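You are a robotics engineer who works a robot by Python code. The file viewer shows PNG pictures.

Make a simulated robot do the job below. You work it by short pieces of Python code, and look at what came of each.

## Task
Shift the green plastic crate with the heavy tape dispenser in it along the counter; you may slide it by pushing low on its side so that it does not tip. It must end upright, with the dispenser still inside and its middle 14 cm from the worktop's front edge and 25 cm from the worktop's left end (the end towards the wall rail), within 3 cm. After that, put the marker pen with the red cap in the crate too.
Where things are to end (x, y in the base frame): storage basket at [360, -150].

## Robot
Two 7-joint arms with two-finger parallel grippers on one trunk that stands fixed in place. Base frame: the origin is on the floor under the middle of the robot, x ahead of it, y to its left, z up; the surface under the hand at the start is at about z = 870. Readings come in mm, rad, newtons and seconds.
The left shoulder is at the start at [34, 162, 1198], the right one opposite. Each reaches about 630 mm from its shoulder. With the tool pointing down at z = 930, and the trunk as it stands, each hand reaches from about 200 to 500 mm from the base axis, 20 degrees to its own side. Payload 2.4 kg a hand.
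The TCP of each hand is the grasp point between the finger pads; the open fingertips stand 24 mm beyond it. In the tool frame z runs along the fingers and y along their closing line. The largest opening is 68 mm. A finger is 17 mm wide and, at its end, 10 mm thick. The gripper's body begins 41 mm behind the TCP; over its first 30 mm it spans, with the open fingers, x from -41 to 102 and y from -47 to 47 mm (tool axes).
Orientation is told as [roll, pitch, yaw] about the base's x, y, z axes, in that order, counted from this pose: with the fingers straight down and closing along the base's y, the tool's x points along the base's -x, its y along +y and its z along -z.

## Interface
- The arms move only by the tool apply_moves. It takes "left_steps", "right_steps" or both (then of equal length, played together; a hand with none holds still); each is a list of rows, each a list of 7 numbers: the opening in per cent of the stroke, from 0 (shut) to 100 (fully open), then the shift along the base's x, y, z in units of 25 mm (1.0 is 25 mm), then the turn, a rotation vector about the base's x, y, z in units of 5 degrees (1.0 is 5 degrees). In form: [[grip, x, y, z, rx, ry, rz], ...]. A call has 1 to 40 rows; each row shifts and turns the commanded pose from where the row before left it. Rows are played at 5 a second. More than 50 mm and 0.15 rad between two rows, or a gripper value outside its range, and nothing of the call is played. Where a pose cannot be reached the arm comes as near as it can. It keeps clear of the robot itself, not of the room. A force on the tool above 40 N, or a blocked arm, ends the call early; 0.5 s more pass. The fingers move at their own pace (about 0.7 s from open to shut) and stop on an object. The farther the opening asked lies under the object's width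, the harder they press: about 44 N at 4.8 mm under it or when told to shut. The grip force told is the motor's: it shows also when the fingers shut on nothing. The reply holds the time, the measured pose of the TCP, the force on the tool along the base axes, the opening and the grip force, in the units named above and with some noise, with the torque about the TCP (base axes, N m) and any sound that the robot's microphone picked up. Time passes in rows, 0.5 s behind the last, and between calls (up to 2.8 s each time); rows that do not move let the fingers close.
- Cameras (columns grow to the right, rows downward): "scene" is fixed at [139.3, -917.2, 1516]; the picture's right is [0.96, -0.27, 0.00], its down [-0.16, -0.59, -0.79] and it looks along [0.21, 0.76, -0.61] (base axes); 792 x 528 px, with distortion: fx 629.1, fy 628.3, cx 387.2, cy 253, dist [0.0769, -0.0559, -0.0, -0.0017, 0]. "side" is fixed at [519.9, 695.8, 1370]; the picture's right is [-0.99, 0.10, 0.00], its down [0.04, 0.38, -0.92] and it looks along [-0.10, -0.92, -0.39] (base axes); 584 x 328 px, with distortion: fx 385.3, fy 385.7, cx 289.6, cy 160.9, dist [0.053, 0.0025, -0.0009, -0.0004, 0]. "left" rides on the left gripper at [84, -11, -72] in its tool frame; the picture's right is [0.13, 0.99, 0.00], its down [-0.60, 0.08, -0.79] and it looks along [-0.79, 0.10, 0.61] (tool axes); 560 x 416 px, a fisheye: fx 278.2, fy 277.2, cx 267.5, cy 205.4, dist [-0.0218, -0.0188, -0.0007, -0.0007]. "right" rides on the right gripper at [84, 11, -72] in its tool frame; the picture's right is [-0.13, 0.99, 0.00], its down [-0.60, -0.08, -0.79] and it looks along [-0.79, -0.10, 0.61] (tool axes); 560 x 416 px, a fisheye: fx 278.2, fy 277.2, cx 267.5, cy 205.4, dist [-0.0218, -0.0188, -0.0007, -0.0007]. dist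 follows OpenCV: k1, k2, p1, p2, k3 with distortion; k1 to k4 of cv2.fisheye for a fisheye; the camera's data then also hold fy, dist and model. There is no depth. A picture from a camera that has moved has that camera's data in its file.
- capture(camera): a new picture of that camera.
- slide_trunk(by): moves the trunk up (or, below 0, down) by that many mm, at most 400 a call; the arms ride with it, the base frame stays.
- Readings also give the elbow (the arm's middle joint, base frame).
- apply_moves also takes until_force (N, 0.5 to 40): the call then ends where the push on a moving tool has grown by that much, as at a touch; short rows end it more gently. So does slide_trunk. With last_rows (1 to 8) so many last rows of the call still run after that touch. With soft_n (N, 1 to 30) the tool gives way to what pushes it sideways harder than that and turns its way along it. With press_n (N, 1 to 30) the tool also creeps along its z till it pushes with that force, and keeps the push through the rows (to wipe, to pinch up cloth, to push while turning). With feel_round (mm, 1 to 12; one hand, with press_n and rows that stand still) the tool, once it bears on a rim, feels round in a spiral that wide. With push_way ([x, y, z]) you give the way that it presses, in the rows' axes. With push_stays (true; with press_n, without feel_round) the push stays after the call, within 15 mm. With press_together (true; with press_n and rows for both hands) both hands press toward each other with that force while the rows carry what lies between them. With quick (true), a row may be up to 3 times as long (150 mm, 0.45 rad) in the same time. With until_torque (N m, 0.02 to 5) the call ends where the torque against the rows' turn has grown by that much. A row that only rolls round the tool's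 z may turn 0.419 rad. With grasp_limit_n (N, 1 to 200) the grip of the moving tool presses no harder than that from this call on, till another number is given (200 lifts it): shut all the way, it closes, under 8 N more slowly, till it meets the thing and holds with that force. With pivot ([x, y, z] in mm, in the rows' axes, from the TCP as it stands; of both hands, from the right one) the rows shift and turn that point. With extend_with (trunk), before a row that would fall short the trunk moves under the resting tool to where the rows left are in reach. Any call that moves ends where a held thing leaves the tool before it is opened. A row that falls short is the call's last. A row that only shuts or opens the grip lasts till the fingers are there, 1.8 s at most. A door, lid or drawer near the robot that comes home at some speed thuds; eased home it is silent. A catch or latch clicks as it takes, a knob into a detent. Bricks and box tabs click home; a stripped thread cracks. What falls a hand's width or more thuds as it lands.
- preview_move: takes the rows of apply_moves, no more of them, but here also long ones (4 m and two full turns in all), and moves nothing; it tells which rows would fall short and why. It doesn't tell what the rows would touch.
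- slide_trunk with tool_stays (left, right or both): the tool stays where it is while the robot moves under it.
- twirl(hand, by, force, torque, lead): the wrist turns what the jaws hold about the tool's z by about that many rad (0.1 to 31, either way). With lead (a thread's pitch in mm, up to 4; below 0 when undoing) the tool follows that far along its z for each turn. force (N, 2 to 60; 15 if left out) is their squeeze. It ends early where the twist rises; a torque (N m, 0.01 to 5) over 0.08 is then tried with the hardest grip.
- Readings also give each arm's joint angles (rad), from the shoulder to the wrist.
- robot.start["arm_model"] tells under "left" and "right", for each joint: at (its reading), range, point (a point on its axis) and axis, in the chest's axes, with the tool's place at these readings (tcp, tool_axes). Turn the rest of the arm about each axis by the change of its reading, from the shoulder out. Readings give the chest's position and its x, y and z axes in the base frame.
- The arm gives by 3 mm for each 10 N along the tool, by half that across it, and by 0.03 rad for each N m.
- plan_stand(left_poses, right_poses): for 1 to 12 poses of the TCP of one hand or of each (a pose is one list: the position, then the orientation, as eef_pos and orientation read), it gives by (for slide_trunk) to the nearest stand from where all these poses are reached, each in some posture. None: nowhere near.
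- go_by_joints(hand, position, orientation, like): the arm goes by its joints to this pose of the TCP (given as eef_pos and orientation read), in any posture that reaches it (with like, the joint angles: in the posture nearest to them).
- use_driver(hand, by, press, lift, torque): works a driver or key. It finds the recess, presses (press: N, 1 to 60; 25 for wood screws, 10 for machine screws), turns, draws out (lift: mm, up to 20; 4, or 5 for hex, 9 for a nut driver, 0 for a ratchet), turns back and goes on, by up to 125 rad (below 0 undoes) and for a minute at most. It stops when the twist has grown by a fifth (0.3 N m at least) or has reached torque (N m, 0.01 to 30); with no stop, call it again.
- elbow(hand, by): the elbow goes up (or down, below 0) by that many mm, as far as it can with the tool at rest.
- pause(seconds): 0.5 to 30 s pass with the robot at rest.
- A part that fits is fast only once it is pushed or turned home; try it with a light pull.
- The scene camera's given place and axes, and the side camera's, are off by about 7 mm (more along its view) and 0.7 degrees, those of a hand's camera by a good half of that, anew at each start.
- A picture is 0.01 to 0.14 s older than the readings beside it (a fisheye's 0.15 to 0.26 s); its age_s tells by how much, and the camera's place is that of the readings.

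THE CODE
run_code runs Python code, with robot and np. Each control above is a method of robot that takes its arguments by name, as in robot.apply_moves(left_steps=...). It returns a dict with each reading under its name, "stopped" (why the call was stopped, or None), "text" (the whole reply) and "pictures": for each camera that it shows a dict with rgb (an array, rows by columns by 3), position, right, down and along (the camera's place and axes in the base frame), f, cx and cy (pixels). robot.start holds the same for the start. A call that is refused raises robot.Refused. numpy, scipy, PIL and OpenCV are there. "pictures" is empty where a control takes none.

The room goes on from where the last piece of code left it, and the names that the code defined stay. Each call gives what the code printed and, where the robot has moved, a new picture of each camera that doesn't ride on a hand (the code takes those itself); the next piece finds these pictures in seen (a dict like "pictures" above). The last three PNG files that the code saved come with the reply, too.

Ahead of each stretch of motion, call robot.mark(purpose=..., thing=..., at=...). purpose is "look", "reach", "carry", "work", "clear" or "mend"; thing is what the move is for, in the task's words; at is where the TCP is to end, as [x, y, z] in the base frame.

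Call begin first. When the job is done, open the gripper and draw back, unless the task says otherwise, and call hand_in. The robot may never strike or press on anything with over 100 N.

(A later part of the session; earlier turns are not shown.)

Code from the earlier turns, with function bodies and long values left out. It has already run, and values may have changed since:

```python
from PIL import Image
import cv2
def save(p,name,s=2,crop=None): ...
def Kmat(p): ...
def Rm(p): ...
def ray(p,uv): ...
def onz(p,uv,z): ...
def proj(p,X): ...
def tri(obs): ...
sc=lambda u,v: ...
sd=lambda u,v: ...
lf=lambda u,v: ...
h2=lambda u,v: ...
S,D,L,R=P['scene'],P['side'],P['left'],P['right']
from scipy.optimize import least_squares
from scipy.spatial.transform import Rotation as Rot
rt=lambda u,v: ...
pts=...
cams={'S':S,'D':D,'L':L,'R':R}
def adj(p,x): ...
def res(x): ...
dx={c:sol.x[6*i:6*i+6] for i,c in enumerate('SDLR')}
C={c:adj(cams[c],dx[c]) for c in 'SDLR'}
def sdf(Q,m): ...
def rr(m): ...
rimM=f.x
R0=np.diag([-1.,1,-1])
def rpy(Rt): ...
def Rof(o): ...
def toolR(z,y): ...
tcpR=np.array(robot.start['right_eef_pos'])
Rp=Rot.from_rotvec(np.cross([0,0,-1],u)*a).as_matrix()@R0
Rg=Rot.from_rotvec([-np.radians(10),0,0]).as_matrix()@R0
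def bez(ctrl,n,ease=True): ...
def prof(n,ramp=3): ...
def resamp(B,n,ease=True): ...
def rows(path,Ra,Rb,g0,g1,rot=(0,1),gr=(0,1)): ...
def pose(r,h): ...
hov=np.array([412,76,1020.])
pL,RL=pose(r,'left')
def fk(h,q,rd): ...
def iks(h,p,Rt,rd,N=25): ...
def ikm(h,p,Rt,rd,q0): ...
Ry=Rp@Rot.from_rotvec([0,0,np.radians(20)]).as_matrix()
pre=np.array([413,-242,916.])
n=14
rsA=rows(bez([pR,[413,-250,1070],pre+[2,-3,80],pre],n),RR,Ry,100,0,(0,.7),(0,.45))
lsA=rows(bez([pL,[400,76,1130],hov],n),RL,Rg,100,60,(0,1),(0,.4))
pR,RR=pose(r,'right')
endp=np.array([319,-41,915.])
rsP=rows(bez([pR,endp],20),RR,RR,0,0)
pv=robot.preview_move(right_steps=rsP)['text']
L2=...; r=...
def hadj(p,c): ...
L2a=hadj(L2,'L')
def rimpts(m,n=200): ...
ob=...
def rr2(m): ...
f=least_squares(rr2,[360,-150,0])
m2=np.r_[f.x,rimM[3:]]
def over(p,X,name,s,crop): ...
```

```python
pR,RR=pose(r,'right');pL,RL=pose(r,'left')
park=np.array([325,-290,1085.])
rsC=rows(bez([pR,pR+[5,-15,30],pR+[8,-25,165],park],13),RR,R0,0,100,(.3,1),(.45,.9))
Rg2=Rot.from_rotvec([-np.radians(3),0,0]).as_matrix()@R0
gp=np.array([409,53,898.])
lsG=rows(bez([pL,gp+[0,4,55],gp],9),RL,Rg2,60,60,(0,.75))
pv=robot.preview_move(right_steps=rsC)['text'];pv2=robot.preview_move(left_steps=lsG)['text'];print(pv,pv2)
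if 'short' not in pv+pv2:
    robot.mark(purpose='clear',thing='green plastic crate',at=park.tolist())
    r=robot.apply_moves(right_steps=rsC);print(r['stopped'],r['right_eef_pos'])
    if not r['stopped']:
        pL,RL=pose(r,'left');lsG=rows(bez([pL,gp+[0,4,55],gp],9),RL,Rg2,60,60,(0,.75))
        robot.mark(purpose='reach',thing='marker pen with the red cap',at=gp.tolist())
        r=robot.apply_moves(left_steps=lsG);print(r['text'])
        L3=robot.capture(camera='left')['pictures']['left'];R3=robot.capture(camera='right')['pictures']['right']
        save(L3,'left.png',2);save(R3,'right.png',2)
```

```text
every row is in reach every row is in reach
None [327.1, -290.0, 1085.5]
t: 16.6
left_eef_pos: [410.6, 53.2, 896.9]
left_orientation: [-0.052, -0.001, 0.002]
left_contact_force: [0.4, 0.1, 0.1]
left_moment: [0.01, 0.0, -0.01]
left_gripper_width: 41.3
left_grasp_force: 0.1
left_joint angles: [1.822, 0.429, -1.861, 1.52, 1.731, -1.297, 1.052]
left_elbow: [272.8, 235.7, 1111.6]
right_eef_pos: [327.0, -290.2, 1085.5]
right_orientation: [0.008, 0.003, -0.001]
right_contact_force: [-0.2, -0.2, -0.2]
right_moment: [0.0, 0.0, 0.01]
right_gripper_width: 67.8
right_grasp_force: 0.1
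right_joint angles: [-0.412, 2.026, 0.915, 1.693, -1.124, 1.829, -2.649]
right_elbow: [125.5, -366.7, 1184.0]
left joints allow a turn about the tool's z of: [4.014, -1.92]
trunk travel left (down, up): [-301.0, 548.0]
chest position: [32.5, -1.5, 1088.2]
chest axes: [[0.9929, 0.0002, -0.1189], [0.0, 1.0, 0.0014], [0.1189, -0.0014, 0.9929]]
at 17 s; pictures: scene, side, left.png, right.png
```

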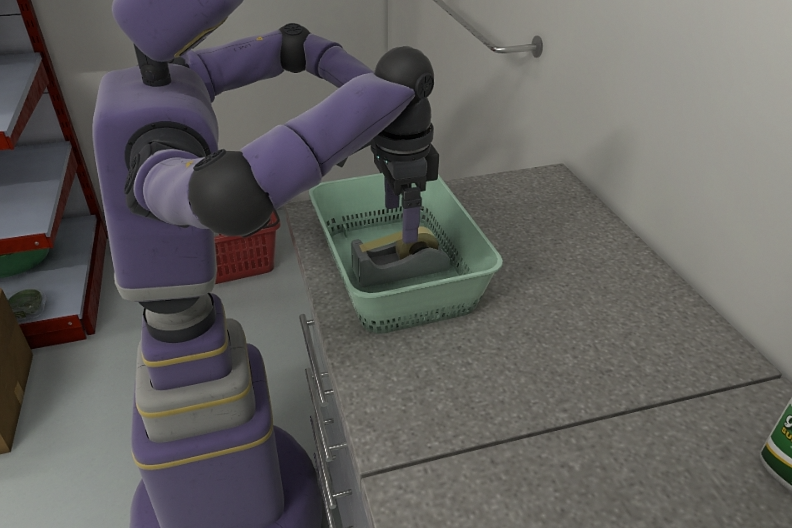

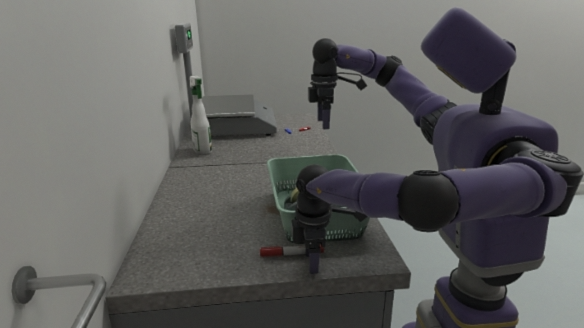

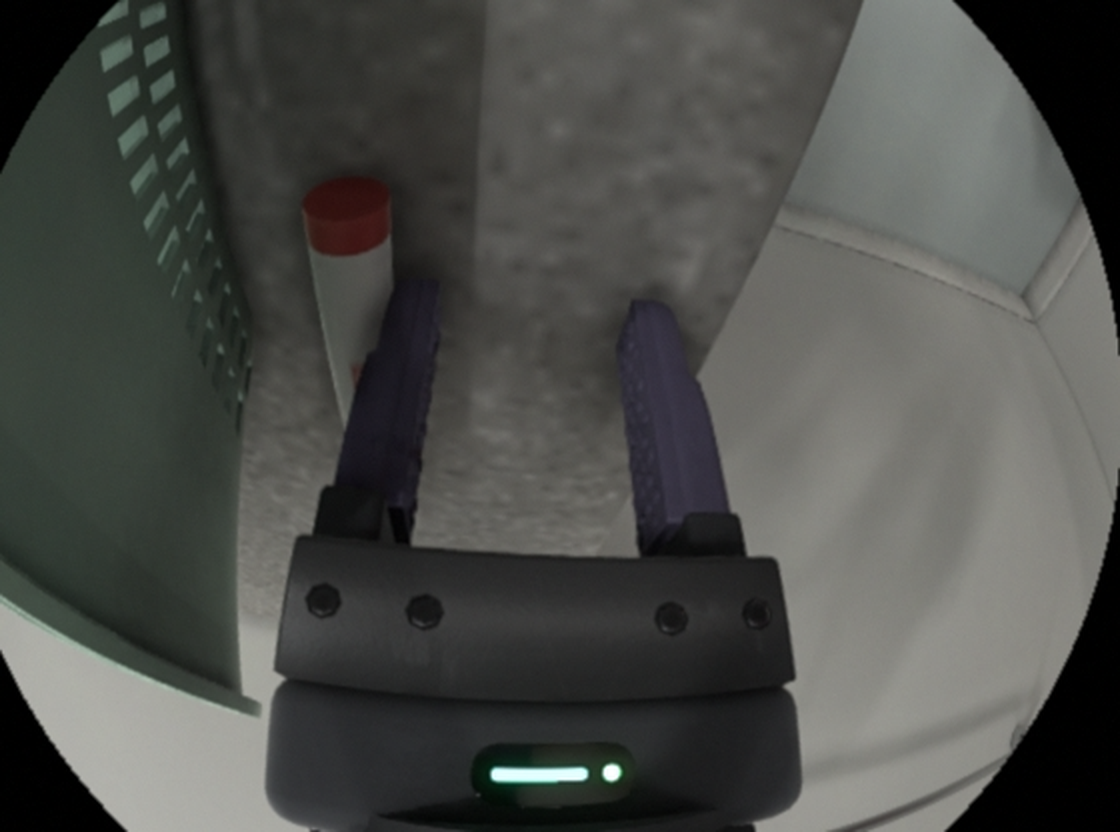

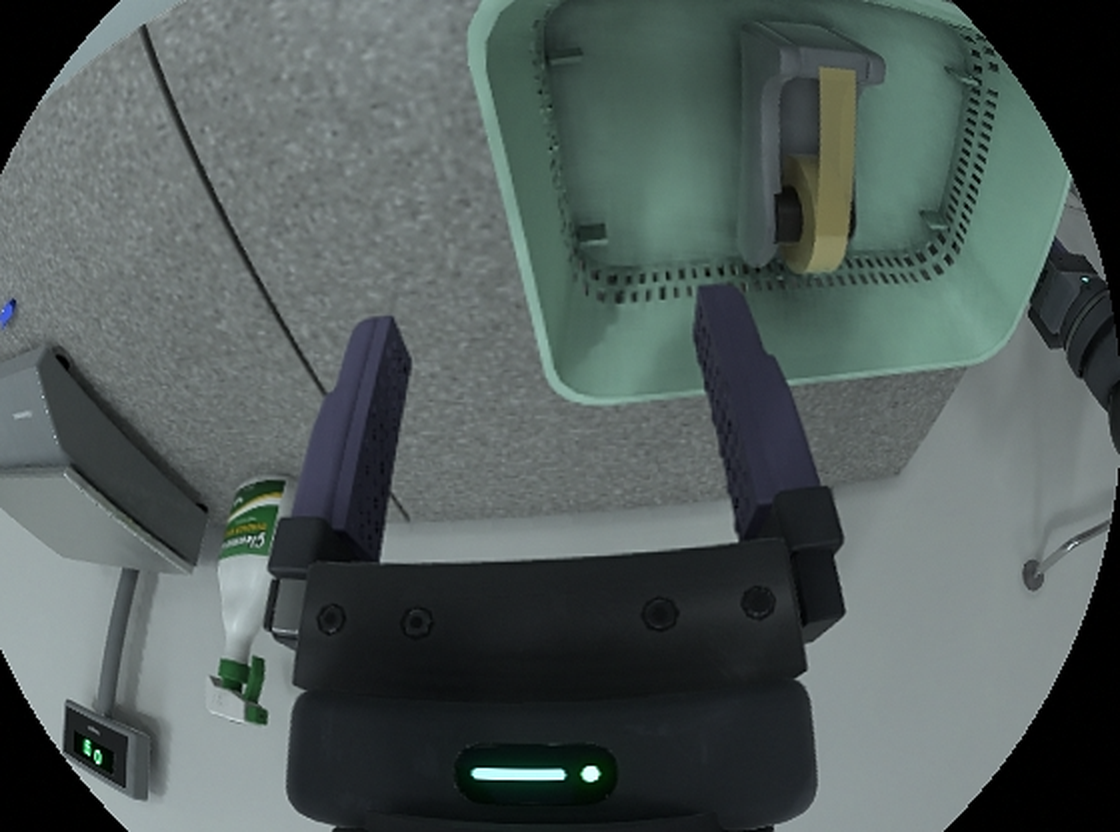

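```python
D4=adj(robot.capture(camera='side')['pictures']['side'],dx['D']);r=robot.capture(camera='left');L4r=r['pictures']['left'];L4=hadj(L4r,'L')
print(r['text'])
over(D4,rimpts(m2),'side.png',7,(230,140,420,300))
save(L4,'left.png',5,(90,50,370,260))
```

```text
taken
at 17 s; pictures: side.png, left.png
```

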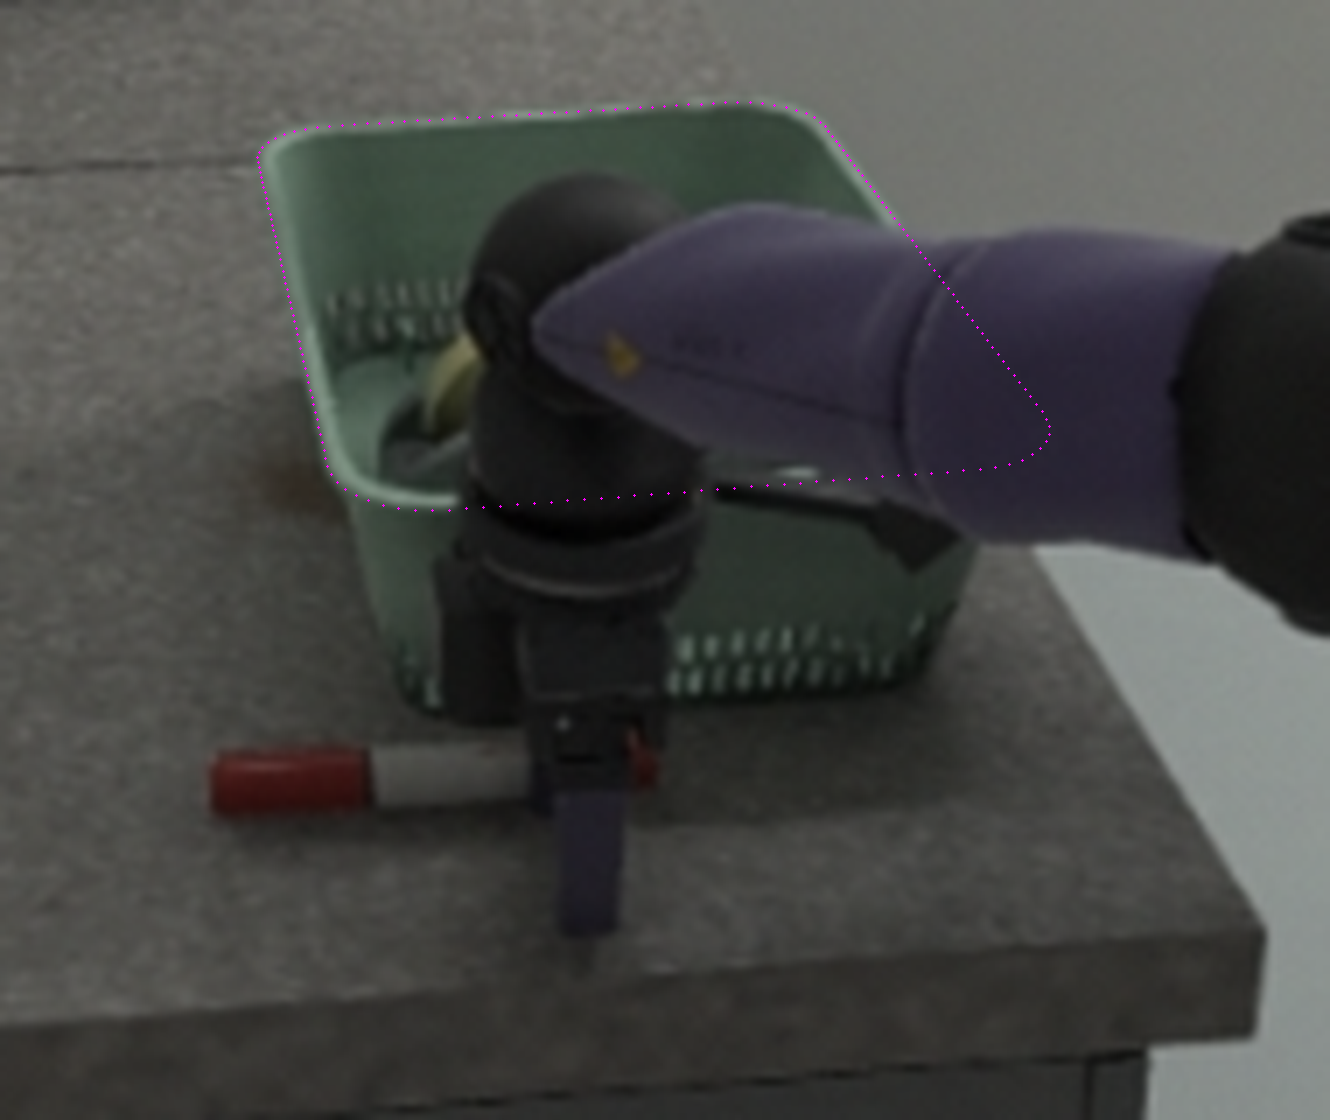

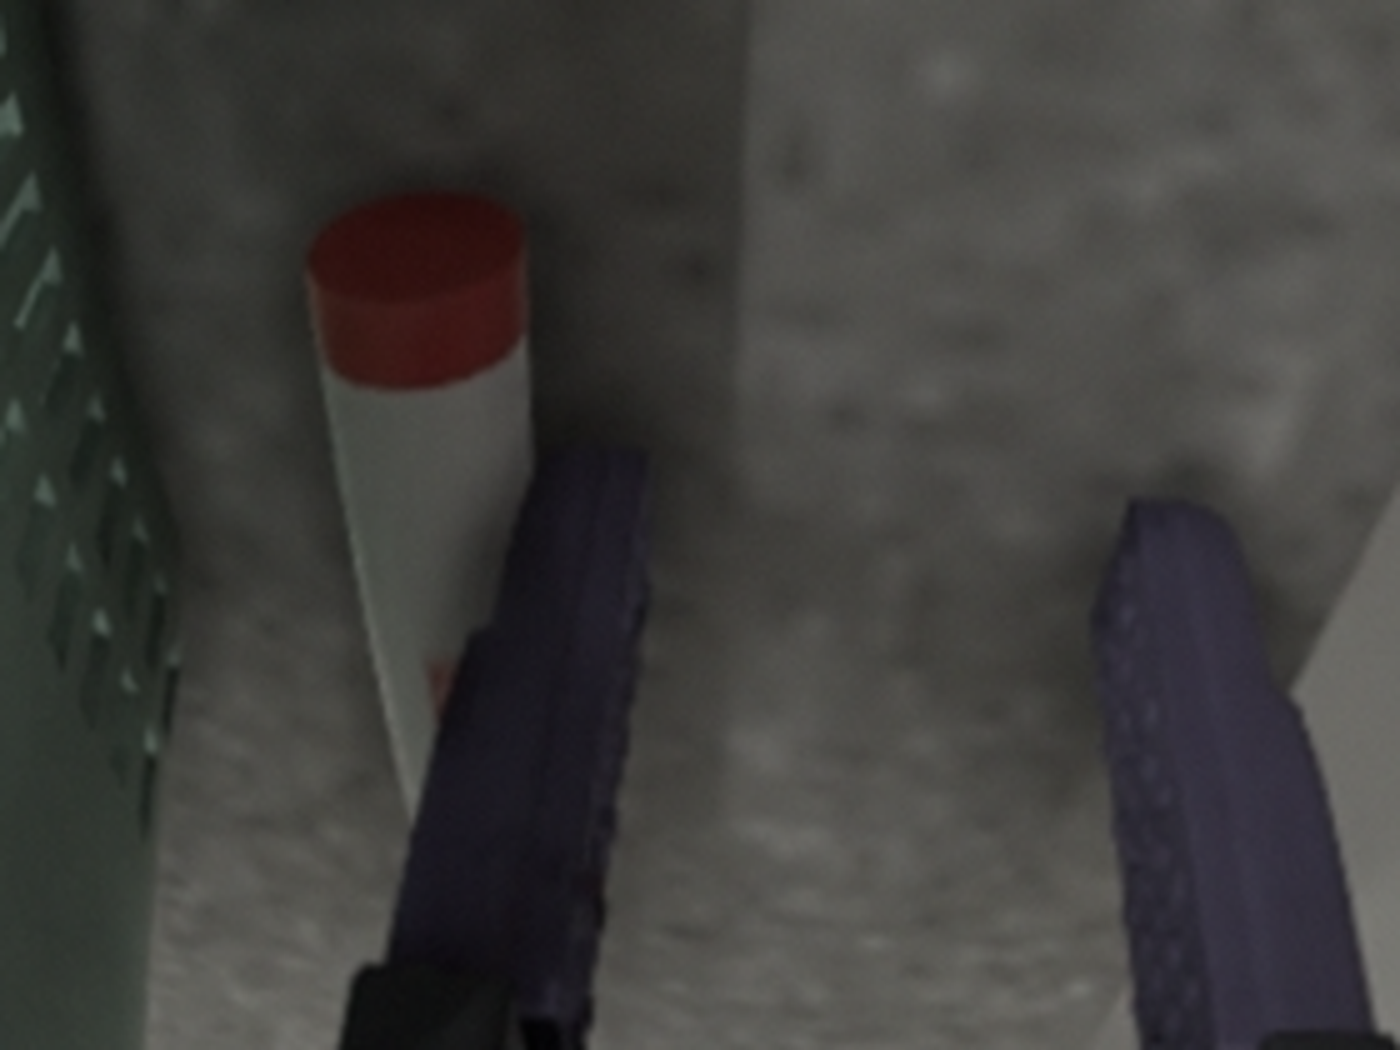

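```python
d7=lambda u,v:np.array([230+u/7-.5,140+v/7-.5]); l5=lambda u,v:np.array([90+u/5-.5,50+v/5-.5])
print('end',tri([(L4,l5(417,247)),(D4,d7(659,763))]),onz(L4,l5(417,247),879),onz(L4r,l5(417,247),879))
for nm,uv in (('tip',d7(209,784)),('joint',d7(371,777)),('end',d7(659,763))): print(nm,onz(D4,uv,882).round(1),'was',onz(C['D'],pts[nm]['D'],882).round(1))
for uv in [(307,270),(345,500),(407,820),(525,235),(533,450)]: print(uv,onz(L4,l5(*uv),879).round(1))
print('finger',proj(L4,pose({'a_eef_pos':[410.6,53.2,896.9],'a_orientation':[-0.052,-0.001,0.002]},'a')[0]+np.array([[8.5,-20.6,24],[8.5,20.6,24]])@Rg2.T),l5(648,452),l5(1130,500))
print('rim',[onz(L4,h2(*uv),968).round(0) for uv in [(5,603),(130,670),(260,715)]])
print('foot',[onz(L4,h2(*uv),871).round(0) for uv in [(167,5),(200,170),(245,310)]])
X=rimpts(m2,120);print(X[(X[:,1]>-40)&(X[:,0]>340)].round(0))
```

```text
end (array([380.8,  15.8, 884.4]), [array([ 3. , -3.6]), array([-0.5, -0.6])]) [385.91347131  12.43398815 879.        ] [382.02376362  11.51076857 879.        ]
tip [516.  10. 882.] was [471.6  49.9 882. ]
joint [467.2  12.1 882. ] was [422.6  50.5 882. ]
end [379.4  14.8 882. ] was [335.  51. 882.]
(307, 270) [388.6   2.4 879. ]
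(345, 500) [414.6   2.5 879. ]
(407, 820) [467.2   1.5 879. ]
(525, 235) [384.2  21.5 879. ]
(533, 450) [406.4  21.4 879. ]
finger [[220.36564451 127.13330242]
 [312.75308591 136.63556051]] [219.1 139.9] [315.5 149.5]
rim [array([ 462., -102.,  968.]), array([472., -49., 968.]), array([467.,  -3., 968.])]
foot [array([340., -30., 871.]), array([383., -27., 871.]), array([428., -25., 871.])]
[[476. -27. 968.]
 [474. -18. 968.]
 [471. -11. 968.]
 [465.  -4. 968.]
 [459.   1. 968.]
 [451.   3. 968.]
 [442.   4. 968.]
 [434.   4. 968.]
 [425.   3. 968.]
 [417.   3. 968.]
 [408.   3. 968.]
 [400.   2. 968.]
 [392.   2. 968.]
 [383.   2. 968.]
 [375.   1. 968.]
 [366.   1. 968.]
 [358.   1. 968.]
 [349.   0. 968.]
 [341.   0. 968.]
 [476. -35. 968.]
 [476. -27. 968.]]
at 17 s; pictures: none, as the robot has not moved
```

```python
s6=lambda u,v:np.array([280+u/6-.5,v/6-.5])
for nm,a_,b_ in [('tip out',(762,858),(358,322)),('step',(775,750),(335,390)),('holder bot',(762,578),(278,520)),('holder top',(762,515),(269,575)),('slider top',(778,432),(264,625)),('rail bot',(707,487),(308,563)),('rail top',(705,368),(293,686)),('body top',(692,232),(288,805))]:
    X,e=tri([(C['S'],s6(*a_)),(C['R'],h2(*b_))]);print(nm,((X-tcpR)@R0).round(1),e)
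def onx(p,uv,x):
    d=ray(p,uv);return p['position']+d*(x-p['position'][0])/d[0]
for nm,xa,a_,b_ in [('tip in',8.5,(393,317),(699,286)),('tip out',8.5,(358,322),(740,290)),('holder bot',11,(278,520),(830,487)),('holder top',11,(269,575),(843,543)),('slider top',9,(264,625),(845,612)),('rail bot',18,(308,563),(785,540)),('rail top',18,(293,686),(806,670)),('body top',16,(288,805),(816,790))]:
    A=(onx(R,h2(*a_),tcpR[0]-xa)-tcpR)@R0;B=(onx(R,h2(*b_),tcpR[0]-xa)-tcpR)@R0;print(nm,'half',round((B[1]-A[1])/2,1),'z',round((A[2]+B[2])/2,1),'mid',round((B[1]+A[1])/2,1))
print('rim from L2',[onz(L2a,h2(*uv),968).round(1) for uv in [(326,298),(318,240),(302,120),(288,10)]],[onz(L2,h2(*uv),967).round(1) for uv in [(326,298),(318,240),(302,120),(288,10)]])
print('rim inner',[onz(L2a,h2(*uv),968).round(1) for uv in [(305,240),(284,120),(271,10)]])
save(L4,'left.png',3);save(L2,'l2.png',5,(60,0,260,190))
```

```text
tip out [  5.5 -42.5  20.7] [array([ 0.1, -0. ]), array([-0. , -0.1])]
step [  4.3 -43.6   0.3] [array([-0.3,  0.3]), array([0.2, 0.9])]
holder bot [  8.  -46.7 -32.3] [array([-0.1,  0.1]), array([0.1, 0.3])]
holder top [  8.  -46.1 -42.9] [array([ 0., -0.]), array([-0. , -0.1])]
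slider top [  6.1 -45.4 -53.9] [array([-0.8,  2.3]), array([1.7, 6.4])]
rail bot [ 14.1 -34.5 -43.3] [array([-0.2,  0.4]), array([0.3, 1.3])]
rail top [ 14.4 -33.8 -63. ] [array([-0.1,  0.3]), array([0.2, 0.8])]
body top [ 16.  -31.6 -82.5] [array([0. , 1.8]), array([1.6, 5.3])]
tip in half 32.8 z 14.9 mid 2.3
tip out half 41.3 z 13.9 mid 2.3
holder bot half 44.8 z -35.5 mid 1.8
holder top half 44.3 z -45.4 mid 1.9
slider top half 44.0 z -54.5 mid 1.0
rail bot half 32.6 z -46.1 mid 1.8
rail top half 32.2 z -64.1 mid 2.0
body top half 32.7 z -80.7 mid 2.0
rim from L2 [array([453.2,   3.1, 968. ]), array([428.6,   3.7, 968. ]), array([386.8,   3. , 968. ]), array([3.534e+02, 4.000e-01, 9.680e+02])] [array([449. ,   1.6, 967. ]), array([424.8,   2.1, 967. ]), array([383.6,   1.4, 967. ]), array([350.5,  -1.2, 967. ])]
rim inner [array([429.3,  -1.2, 968. ]), array([386.9,  -3. , 968. ]), array([352.8,  -4.9, 968. ])]
at 17 s; pictures: left.png, l2.png
```

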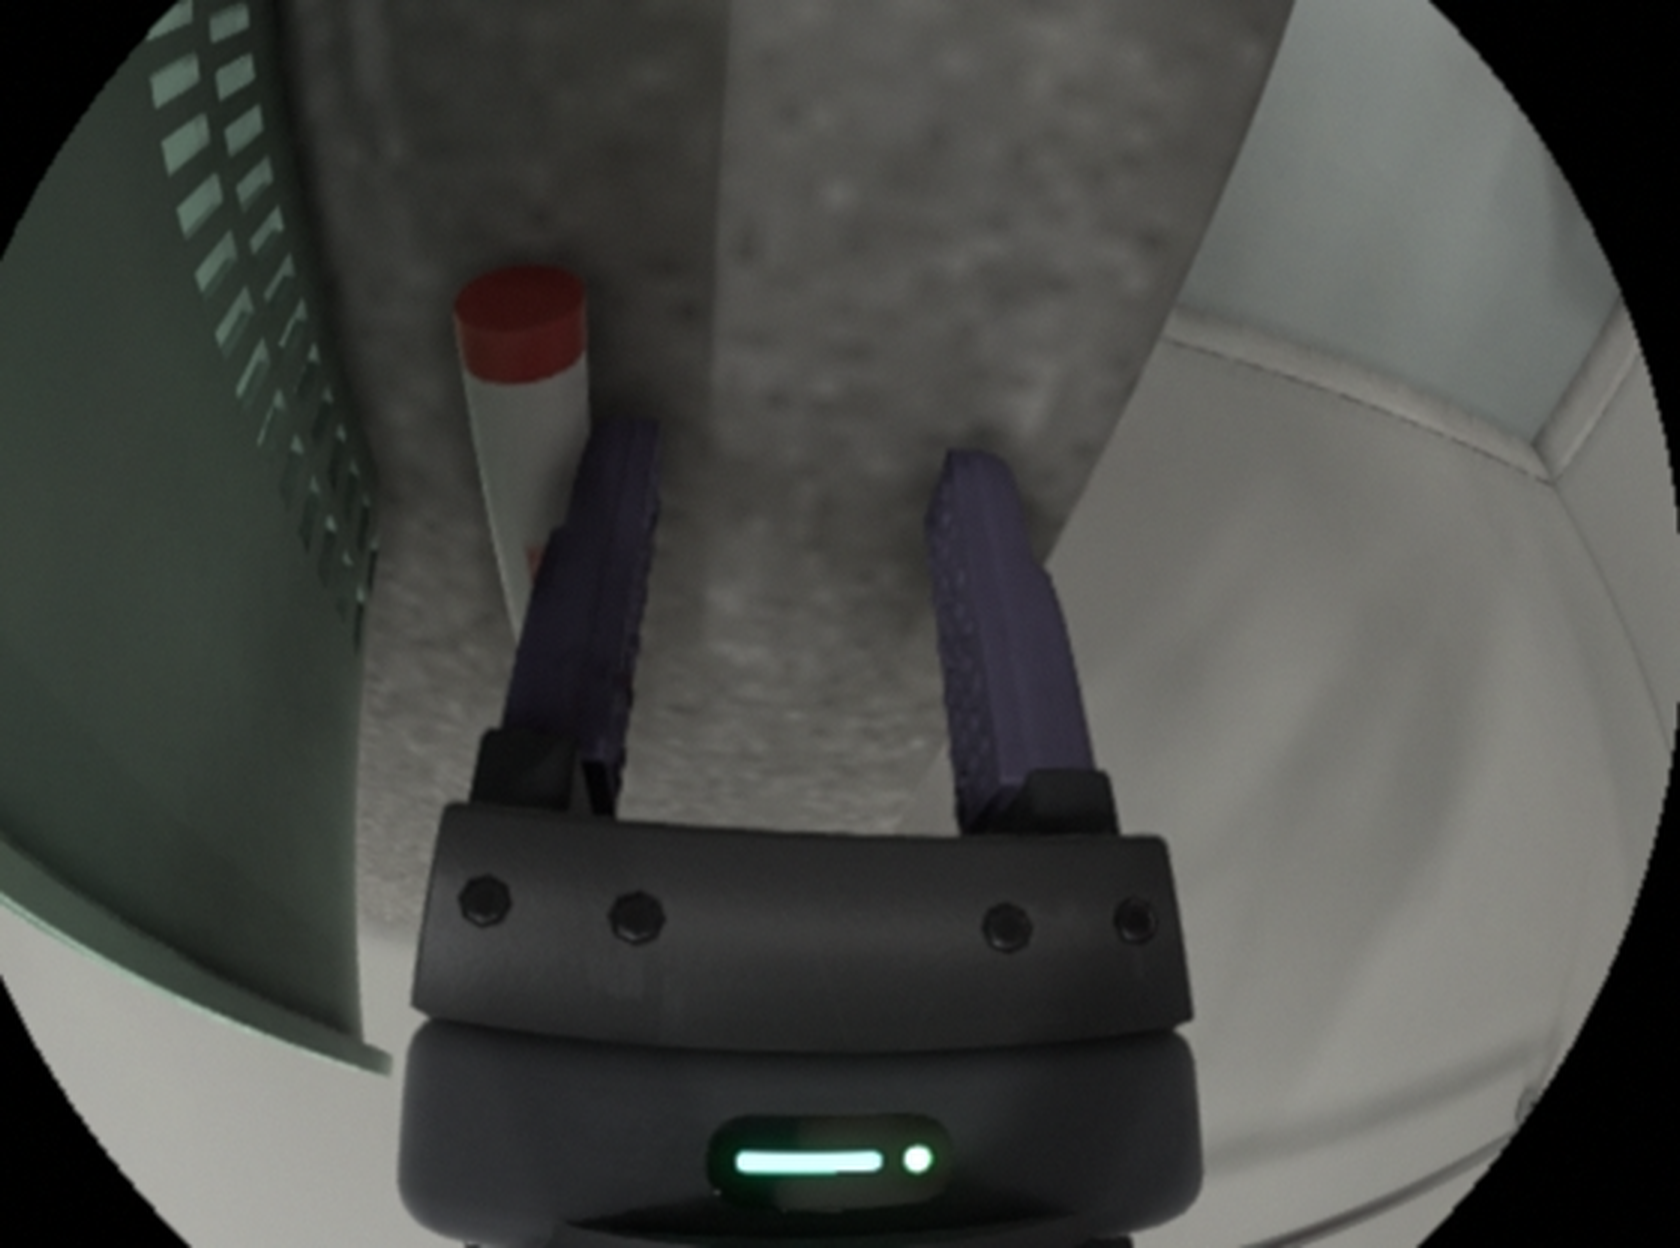

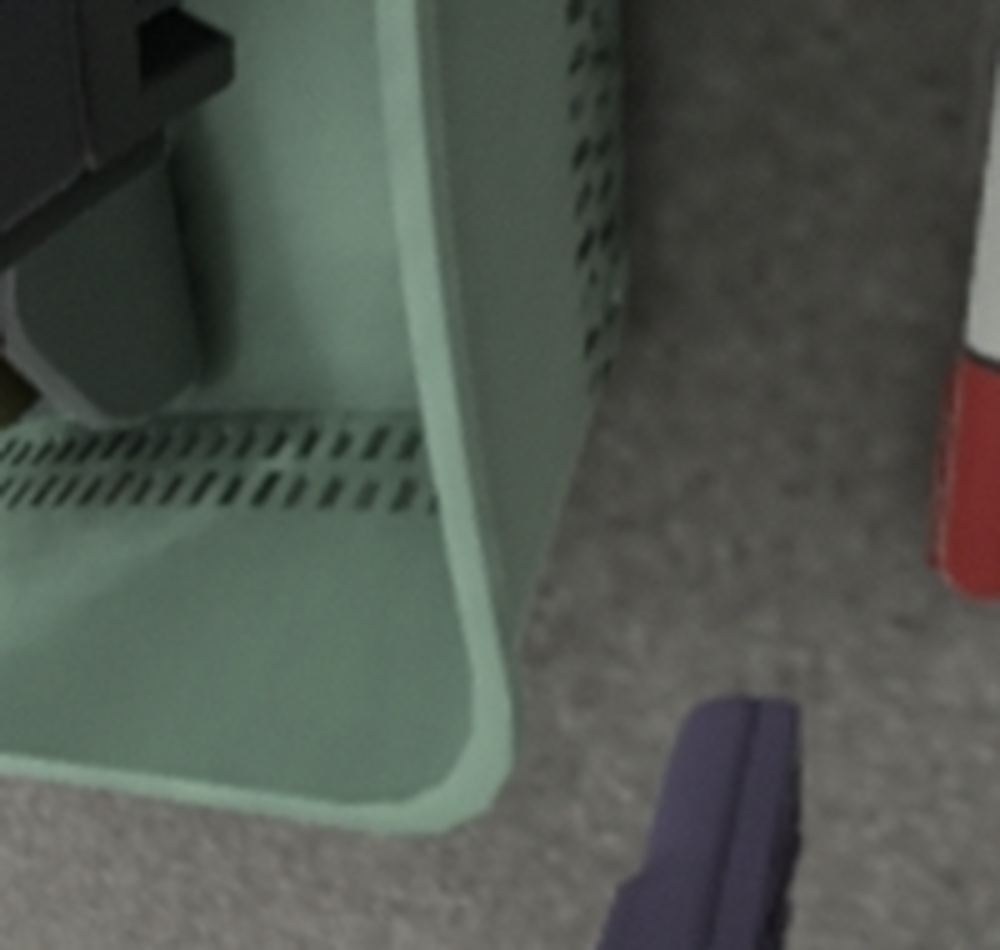

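```python
from scipy.interpolate import PchipInterpolator
def fpose(x,y0,z0,th,w):
    Rt=Rot.from_rotvec([-np.radians(th),0,0]).as_matrix()@R0
    return np.array([x,y0,z0])-Rt@np.array([0,-w/2,24]),Rt
def frows(W,T,start):
    f=PchipInterpolator(T,np.array(W,float));out=[];p0,Ra=start
    for k in range(1,T[-1]+1):
        v=f(k);p,Rt=fpose(*v)
        out.append([float(v[4]/68.3*100)]+list(map(float,(p-p0)/25))+list(map(float,Rot.from_matrix(Rt@Ra.T).as_rotvec()/np.radians(5))))
        th=np.radians(v[3]);print(k,p.round(1),'low',round(v[2]-(v[4]+10)*np.sin(th),1),'body y',round(v[1]+(966-v[2])*np.tan(th)-(34-v[4]/2)/np.cos(th),1),'edge',v[1:3].round(1))
        p0,Ra=p,Rt
    return out,p0
st=(np.array([410.6,53.2,896.9]),Rof([-0.052,-0.001,0.002]))
W=[(410.6,31.4,874,3,41),(417,33,897,8,38),(436,16,903,17,32),(449,0,898,23,30),(450,-1,886,20,30)]
ls,pe=frows(W,[0,3,5,8,11],st)
pv=robot.preview_move(left_steps=ls)['text'];print(pv)
if 'short' not in pv:
    robot.mark(purpose='mend',thing='marker pen with the red cap',at=pe.round(0).tolist())
    r=robot.apply_moves(left_steps=ls);print(r['text'])
    L5=robot.capture(camera='left')['pictures']['left'];save(L5,'left.png',2)
    over(adj(robot.capture(camera='side')['pictures']['side'],dx['D']),rimpts(m2),'side.png',6,(230,140,420,300))
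```

```text
1 [411.5  54.3 906.3] low 880.4 body y 24.2 edge [ 32.5 883.7]
2 [413.7  54.9 913.5] low 886.7 body y 25.9 edge [ 32.9 891.5]
3 [417.   55.2 918.1] low 890.3 body y 27.5 edge [ 33. 897.]
4 [425.9  48.4 920.7] low 891.4 body y 23.5 edge [ 26.2 901. ]
5 [436.   38.3 921.3] low 890.7 body y 16.4 edge [ 16. 903.]
6 [441.9  31.7 919.6] low 888.3 body y 12.3 edge [  9.  902.2]
7 [446.7  26.  916.9] low 885.2 body y 9.2 edge [  2.9 900.3]
8 [449.   23.2 914.2] low 882.4 body y 8.2 edge [  0. 898.]
9 [449.5  22.6 911.3] low 879.5 body y 8.7 edge [-5.00e-01  8.95e+02]
10 [449.9  22.  907.6] low 876.0 body y 8.8 edge [ -0.9 890.9]
11 [450.   21.3 903.4] low 872.3 body y 7.9 edge [ -1. 886.]
every row is in reach
t: 19.2
left_eef_pos: [449.2, 21.9, 903.3]
left_orientation: [-0.352, -0.001, -0.001]
left_contact_force: [0.0, -0.1, 0.1]
left_moment: [-0.01, -0.03, 0.02]
left_gripper_width: 29.2
left_grasp_force: 0.1
left_joint angles: [1.693, 0.387, -1.693, 1.243, 1.859, -1.197, 0.792]
left_elbow: [278.7, 229.1, 1085.1]
right_eef_pos: [327.1, -290.0, 1085.5]
right_orientation: [0.008, 0.003, -0.001]
right_contact_force: [-0.4, 0.4, -0.4]
right_moment: [0.01, -0.02, 0.03]
right_gripper_width: 67.8
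right_grasp_force: 0.1
right_joint angles: [-0.412, 2.026, 0.915, 1.693, -1.124, 1.829, -2.649]
right_elbow: [125.5, -366.7, 1184.0]
left joints allow a turn about the tool's z of: [3.665, -2.269]
trunk travel left (down, up): [-301.0, 548.0]
chest position: [32.6, -1.5, 1088.2]
chest axes: [[0.9929, 0.0002, -0.119], [0.0, 1.0, 0.0014], [0.119, -0.0014, 0.9929]]
at 19 s; pictures: scene, side, left.png, side.png
```

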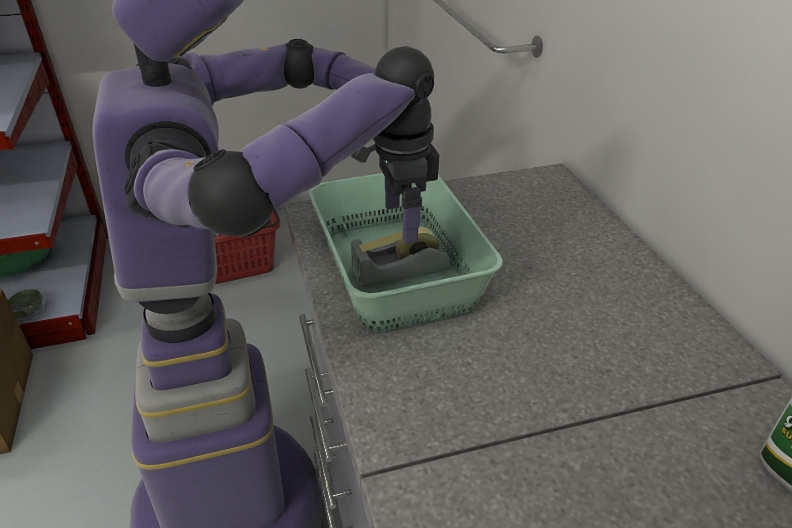

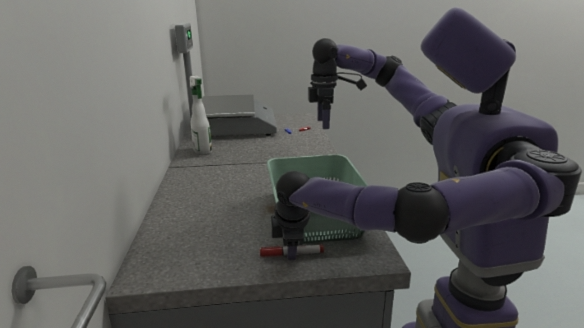

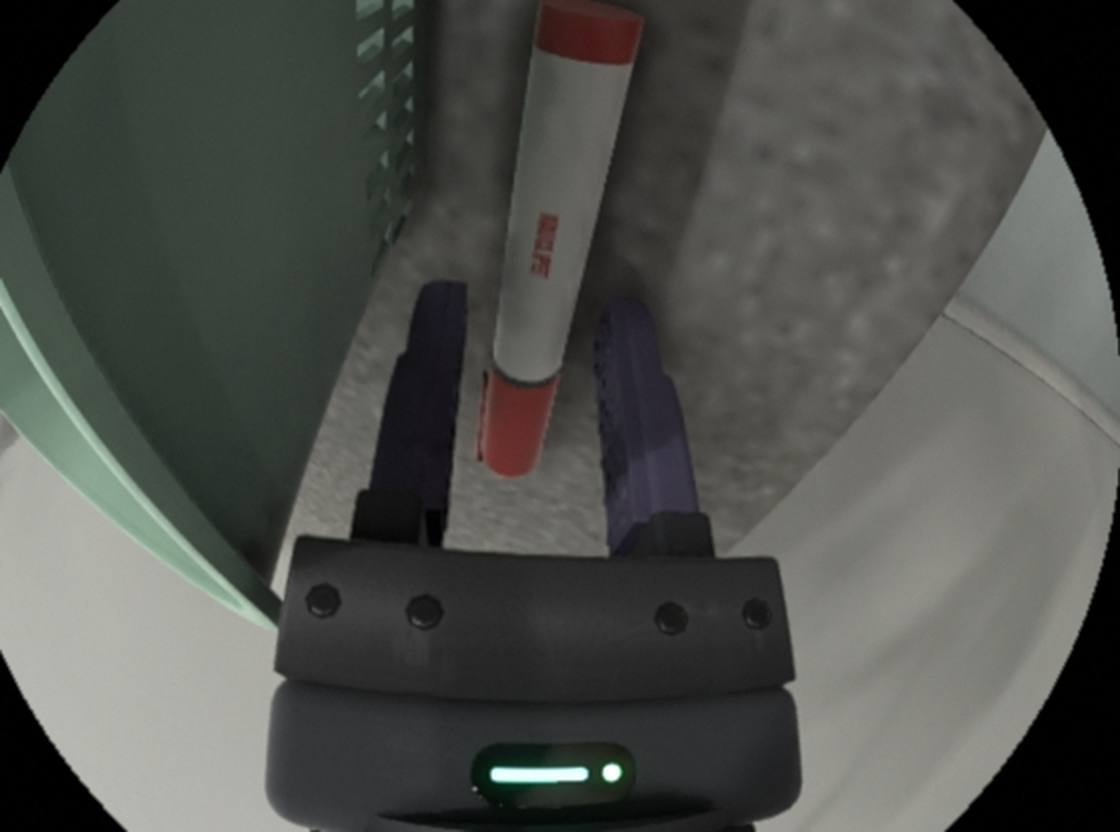

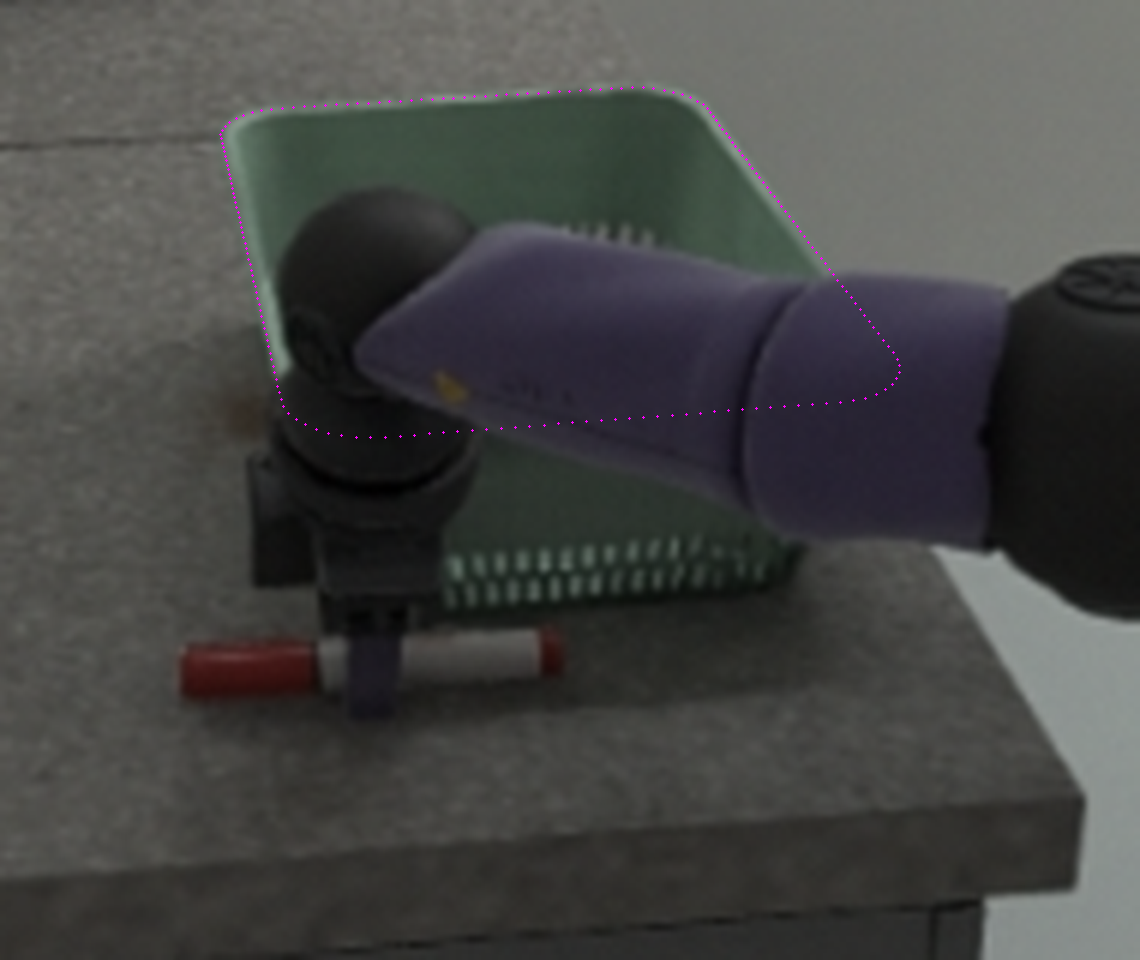

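```python
L5a=hadj(L5,'L');pL,RL=pose(r,'left')
for nm,a_,b_,c_ in (('adj',L5a,L4,L2a),('raw',L5,L4r,L2)):
    print(nm,'ring top',tri([(a_,h2(582,60)),(b_,l5(420,388))]))
    print('joint top',tri([(a_,h2(527,382)),(c_,h2(526,145))]),'logo',tri([(a_,h2(544,246)),(c_,h2(532,52))]))
    d1=ray(a_,h2(467,282));d2=ray(a_,h2(612,298));ang=np.arccos(d1@d2);dm=(d1+d2)/np.linalg.norm(d1+d2)
    X=a_['position']+dm*29.2/2/np.tan(ang/2);print('tips',X.round(1),((X-pL)@RL).round(1))
    d1=ray(a_,h2(513,190));d2=ray(a_,h2(601,200));ang=np.arccos(d1@d2);dm=(d1+d2)/np.linalg.norm(d1+d2)
    for dia in (17,18,19):
        X=a_['position']+dm*dia/2/np.sin(ang/2);print(dia,'pen',X.round(1),((X-pL)@RL).round(1))
```

```text
adj ring top (array([388.4,  18.1, 894.4]), [array([-2., -1.]), array([1.7, 0.4])])
joint top (array([393.5,  47.7, 952.2]), [array([109. ,  43.6]), array([-26.4,  -6.3])]) logo (array([352.8,  54.8, 995.4]), [array([-109.4,  -43.6]), array([-33.2,  -9.6])])
tips [437.4  18.1 891.1] [11.8  0.6 12.8]
17 pen [420.3  16.  882.1] [28.9  1.7 21.9]
18 pen [423.5  14.7 876.7] [25.7  2.4 27.5]
19 pen [426.7  13.5 871.2] [22.5  3.1 33. ]
raw ring top (array([386.7,  15.6, 891. ]), [array([-1.1, -0.5]), array([0.9, 0.2])])
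joint top (array([389.8,  45.8, 952. ]), [array([116. ,  46.6]), array([-26.5,  -6.3])]) logo (array([349.8,  53.4, 996. ]), [array([-98.6, -39.9]), array([-33.5,  -9.8])])
tips [435.3  15.5 889. ] [13.9 -1.1 15.7]
17 pen [418.1  13.4 880.1] [31.1 -0.  24.7]
18 pen [421.3  12.1 874.7] [27.9  0.7 30.2]
19 pen [424.4  10.8 869.2] [24.8  1.3 35.8]
at 19 s; pictures: none, as the robot has not moved
```

```python
W=[(449.2,0,885.8,20.2,30),(449.2,3.5,882.5,16,30),(449.2,12,879.3,11.5,30),(449.2,20,876.1,7,30)]
ls,pe=frows(W,[0,2,4,7],(pL,RL))
ls+=[[0,0,0,0,0,0,0]]
robot.mark(purpose='reach',thing='marker pen with the red cap',at=pe.round(0).tolist())
r=robot.apply_moves(left_steps=ls,grasp_limit_n=20);print(r['text'])
L6=robot.capture(camera='left')['pictures']['left'];save(L6,'left.png',2)
over(adj(robot.capture(camera='side')['pictures']['side'],dx['D']),rimpts(m2),'side.png',6,(230,140,420,300))
```

```text
1 [449.2  23.  902.3] low 871.7 body y 8.1 edge [  1.3 884.1]
2 [449.2  24.5 901.4] low 871.5 body y 7.7 edge [  3.5 882.5]
3 [449.2  27.8 900.6] low 871.4 body y 8.7 edge [  7.5 880.8]
4 [449.2  31.5 899.8] low 871.3 body y 10.3 edge [ 12.  879.3]
5 [449.2  34.  899.2] low 871.3 body y 11.0 edge [ 15.2 878.1]
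6 [449.2  36.2 898.6] low 871.2 body y 11.6 edge [ 17.9 877. ]
7 [449.2  37.8 898.1] low 871.2 body y 11.9 edge [ 20.  876.1]
t: 22.3
left_eef_pos: [449.6, 37.9, 898.1]
left_orientation: [-0.118, -0.002, 0.008]
left_contact_force: [0.1, -1.1, 1.6]
left_moment: [-0.01, 0.13, 0.09]
left_gripper_width: 15.8
left_grasp_force: 17.1
left_joint angles: [1.749, 0.311, -1.778, 1.204, 1.768, -1.319, 0.871]
left_elbow: [282.3, 210.7, 1096.5]
right_eef_pos: [327.0, -290.3, 1085.5]
right_orientation: [0.008, 0.003, -0.001]
right_contact_force: [0.7, -0.1, -0.1]
right_moment: [-0.02, -0.01, 0.0]
right_gripper_width: 67.8
right_grasp_force: 0.0
right_joint angles: [-0.412, 2.026, 0.915, 1.693, -1.124, 1.829, -2.649]
right_elbow: [125.5, -366.7, 1184.0]
left joints allow a turn about the tool's z of: [3.84, -2.269]
trunk travel left (down, up): [-301.0, 548.0]
chest position: [32.5, -1.8, 1088.2]
chest axes: [[0.9929, 0.0002, -0.1188], [0.0, 1.0, 0.0018], [0.1188, -0.0018, 0.9929]]
at 22 s; pictures: scene, side, left.png, side.png
```

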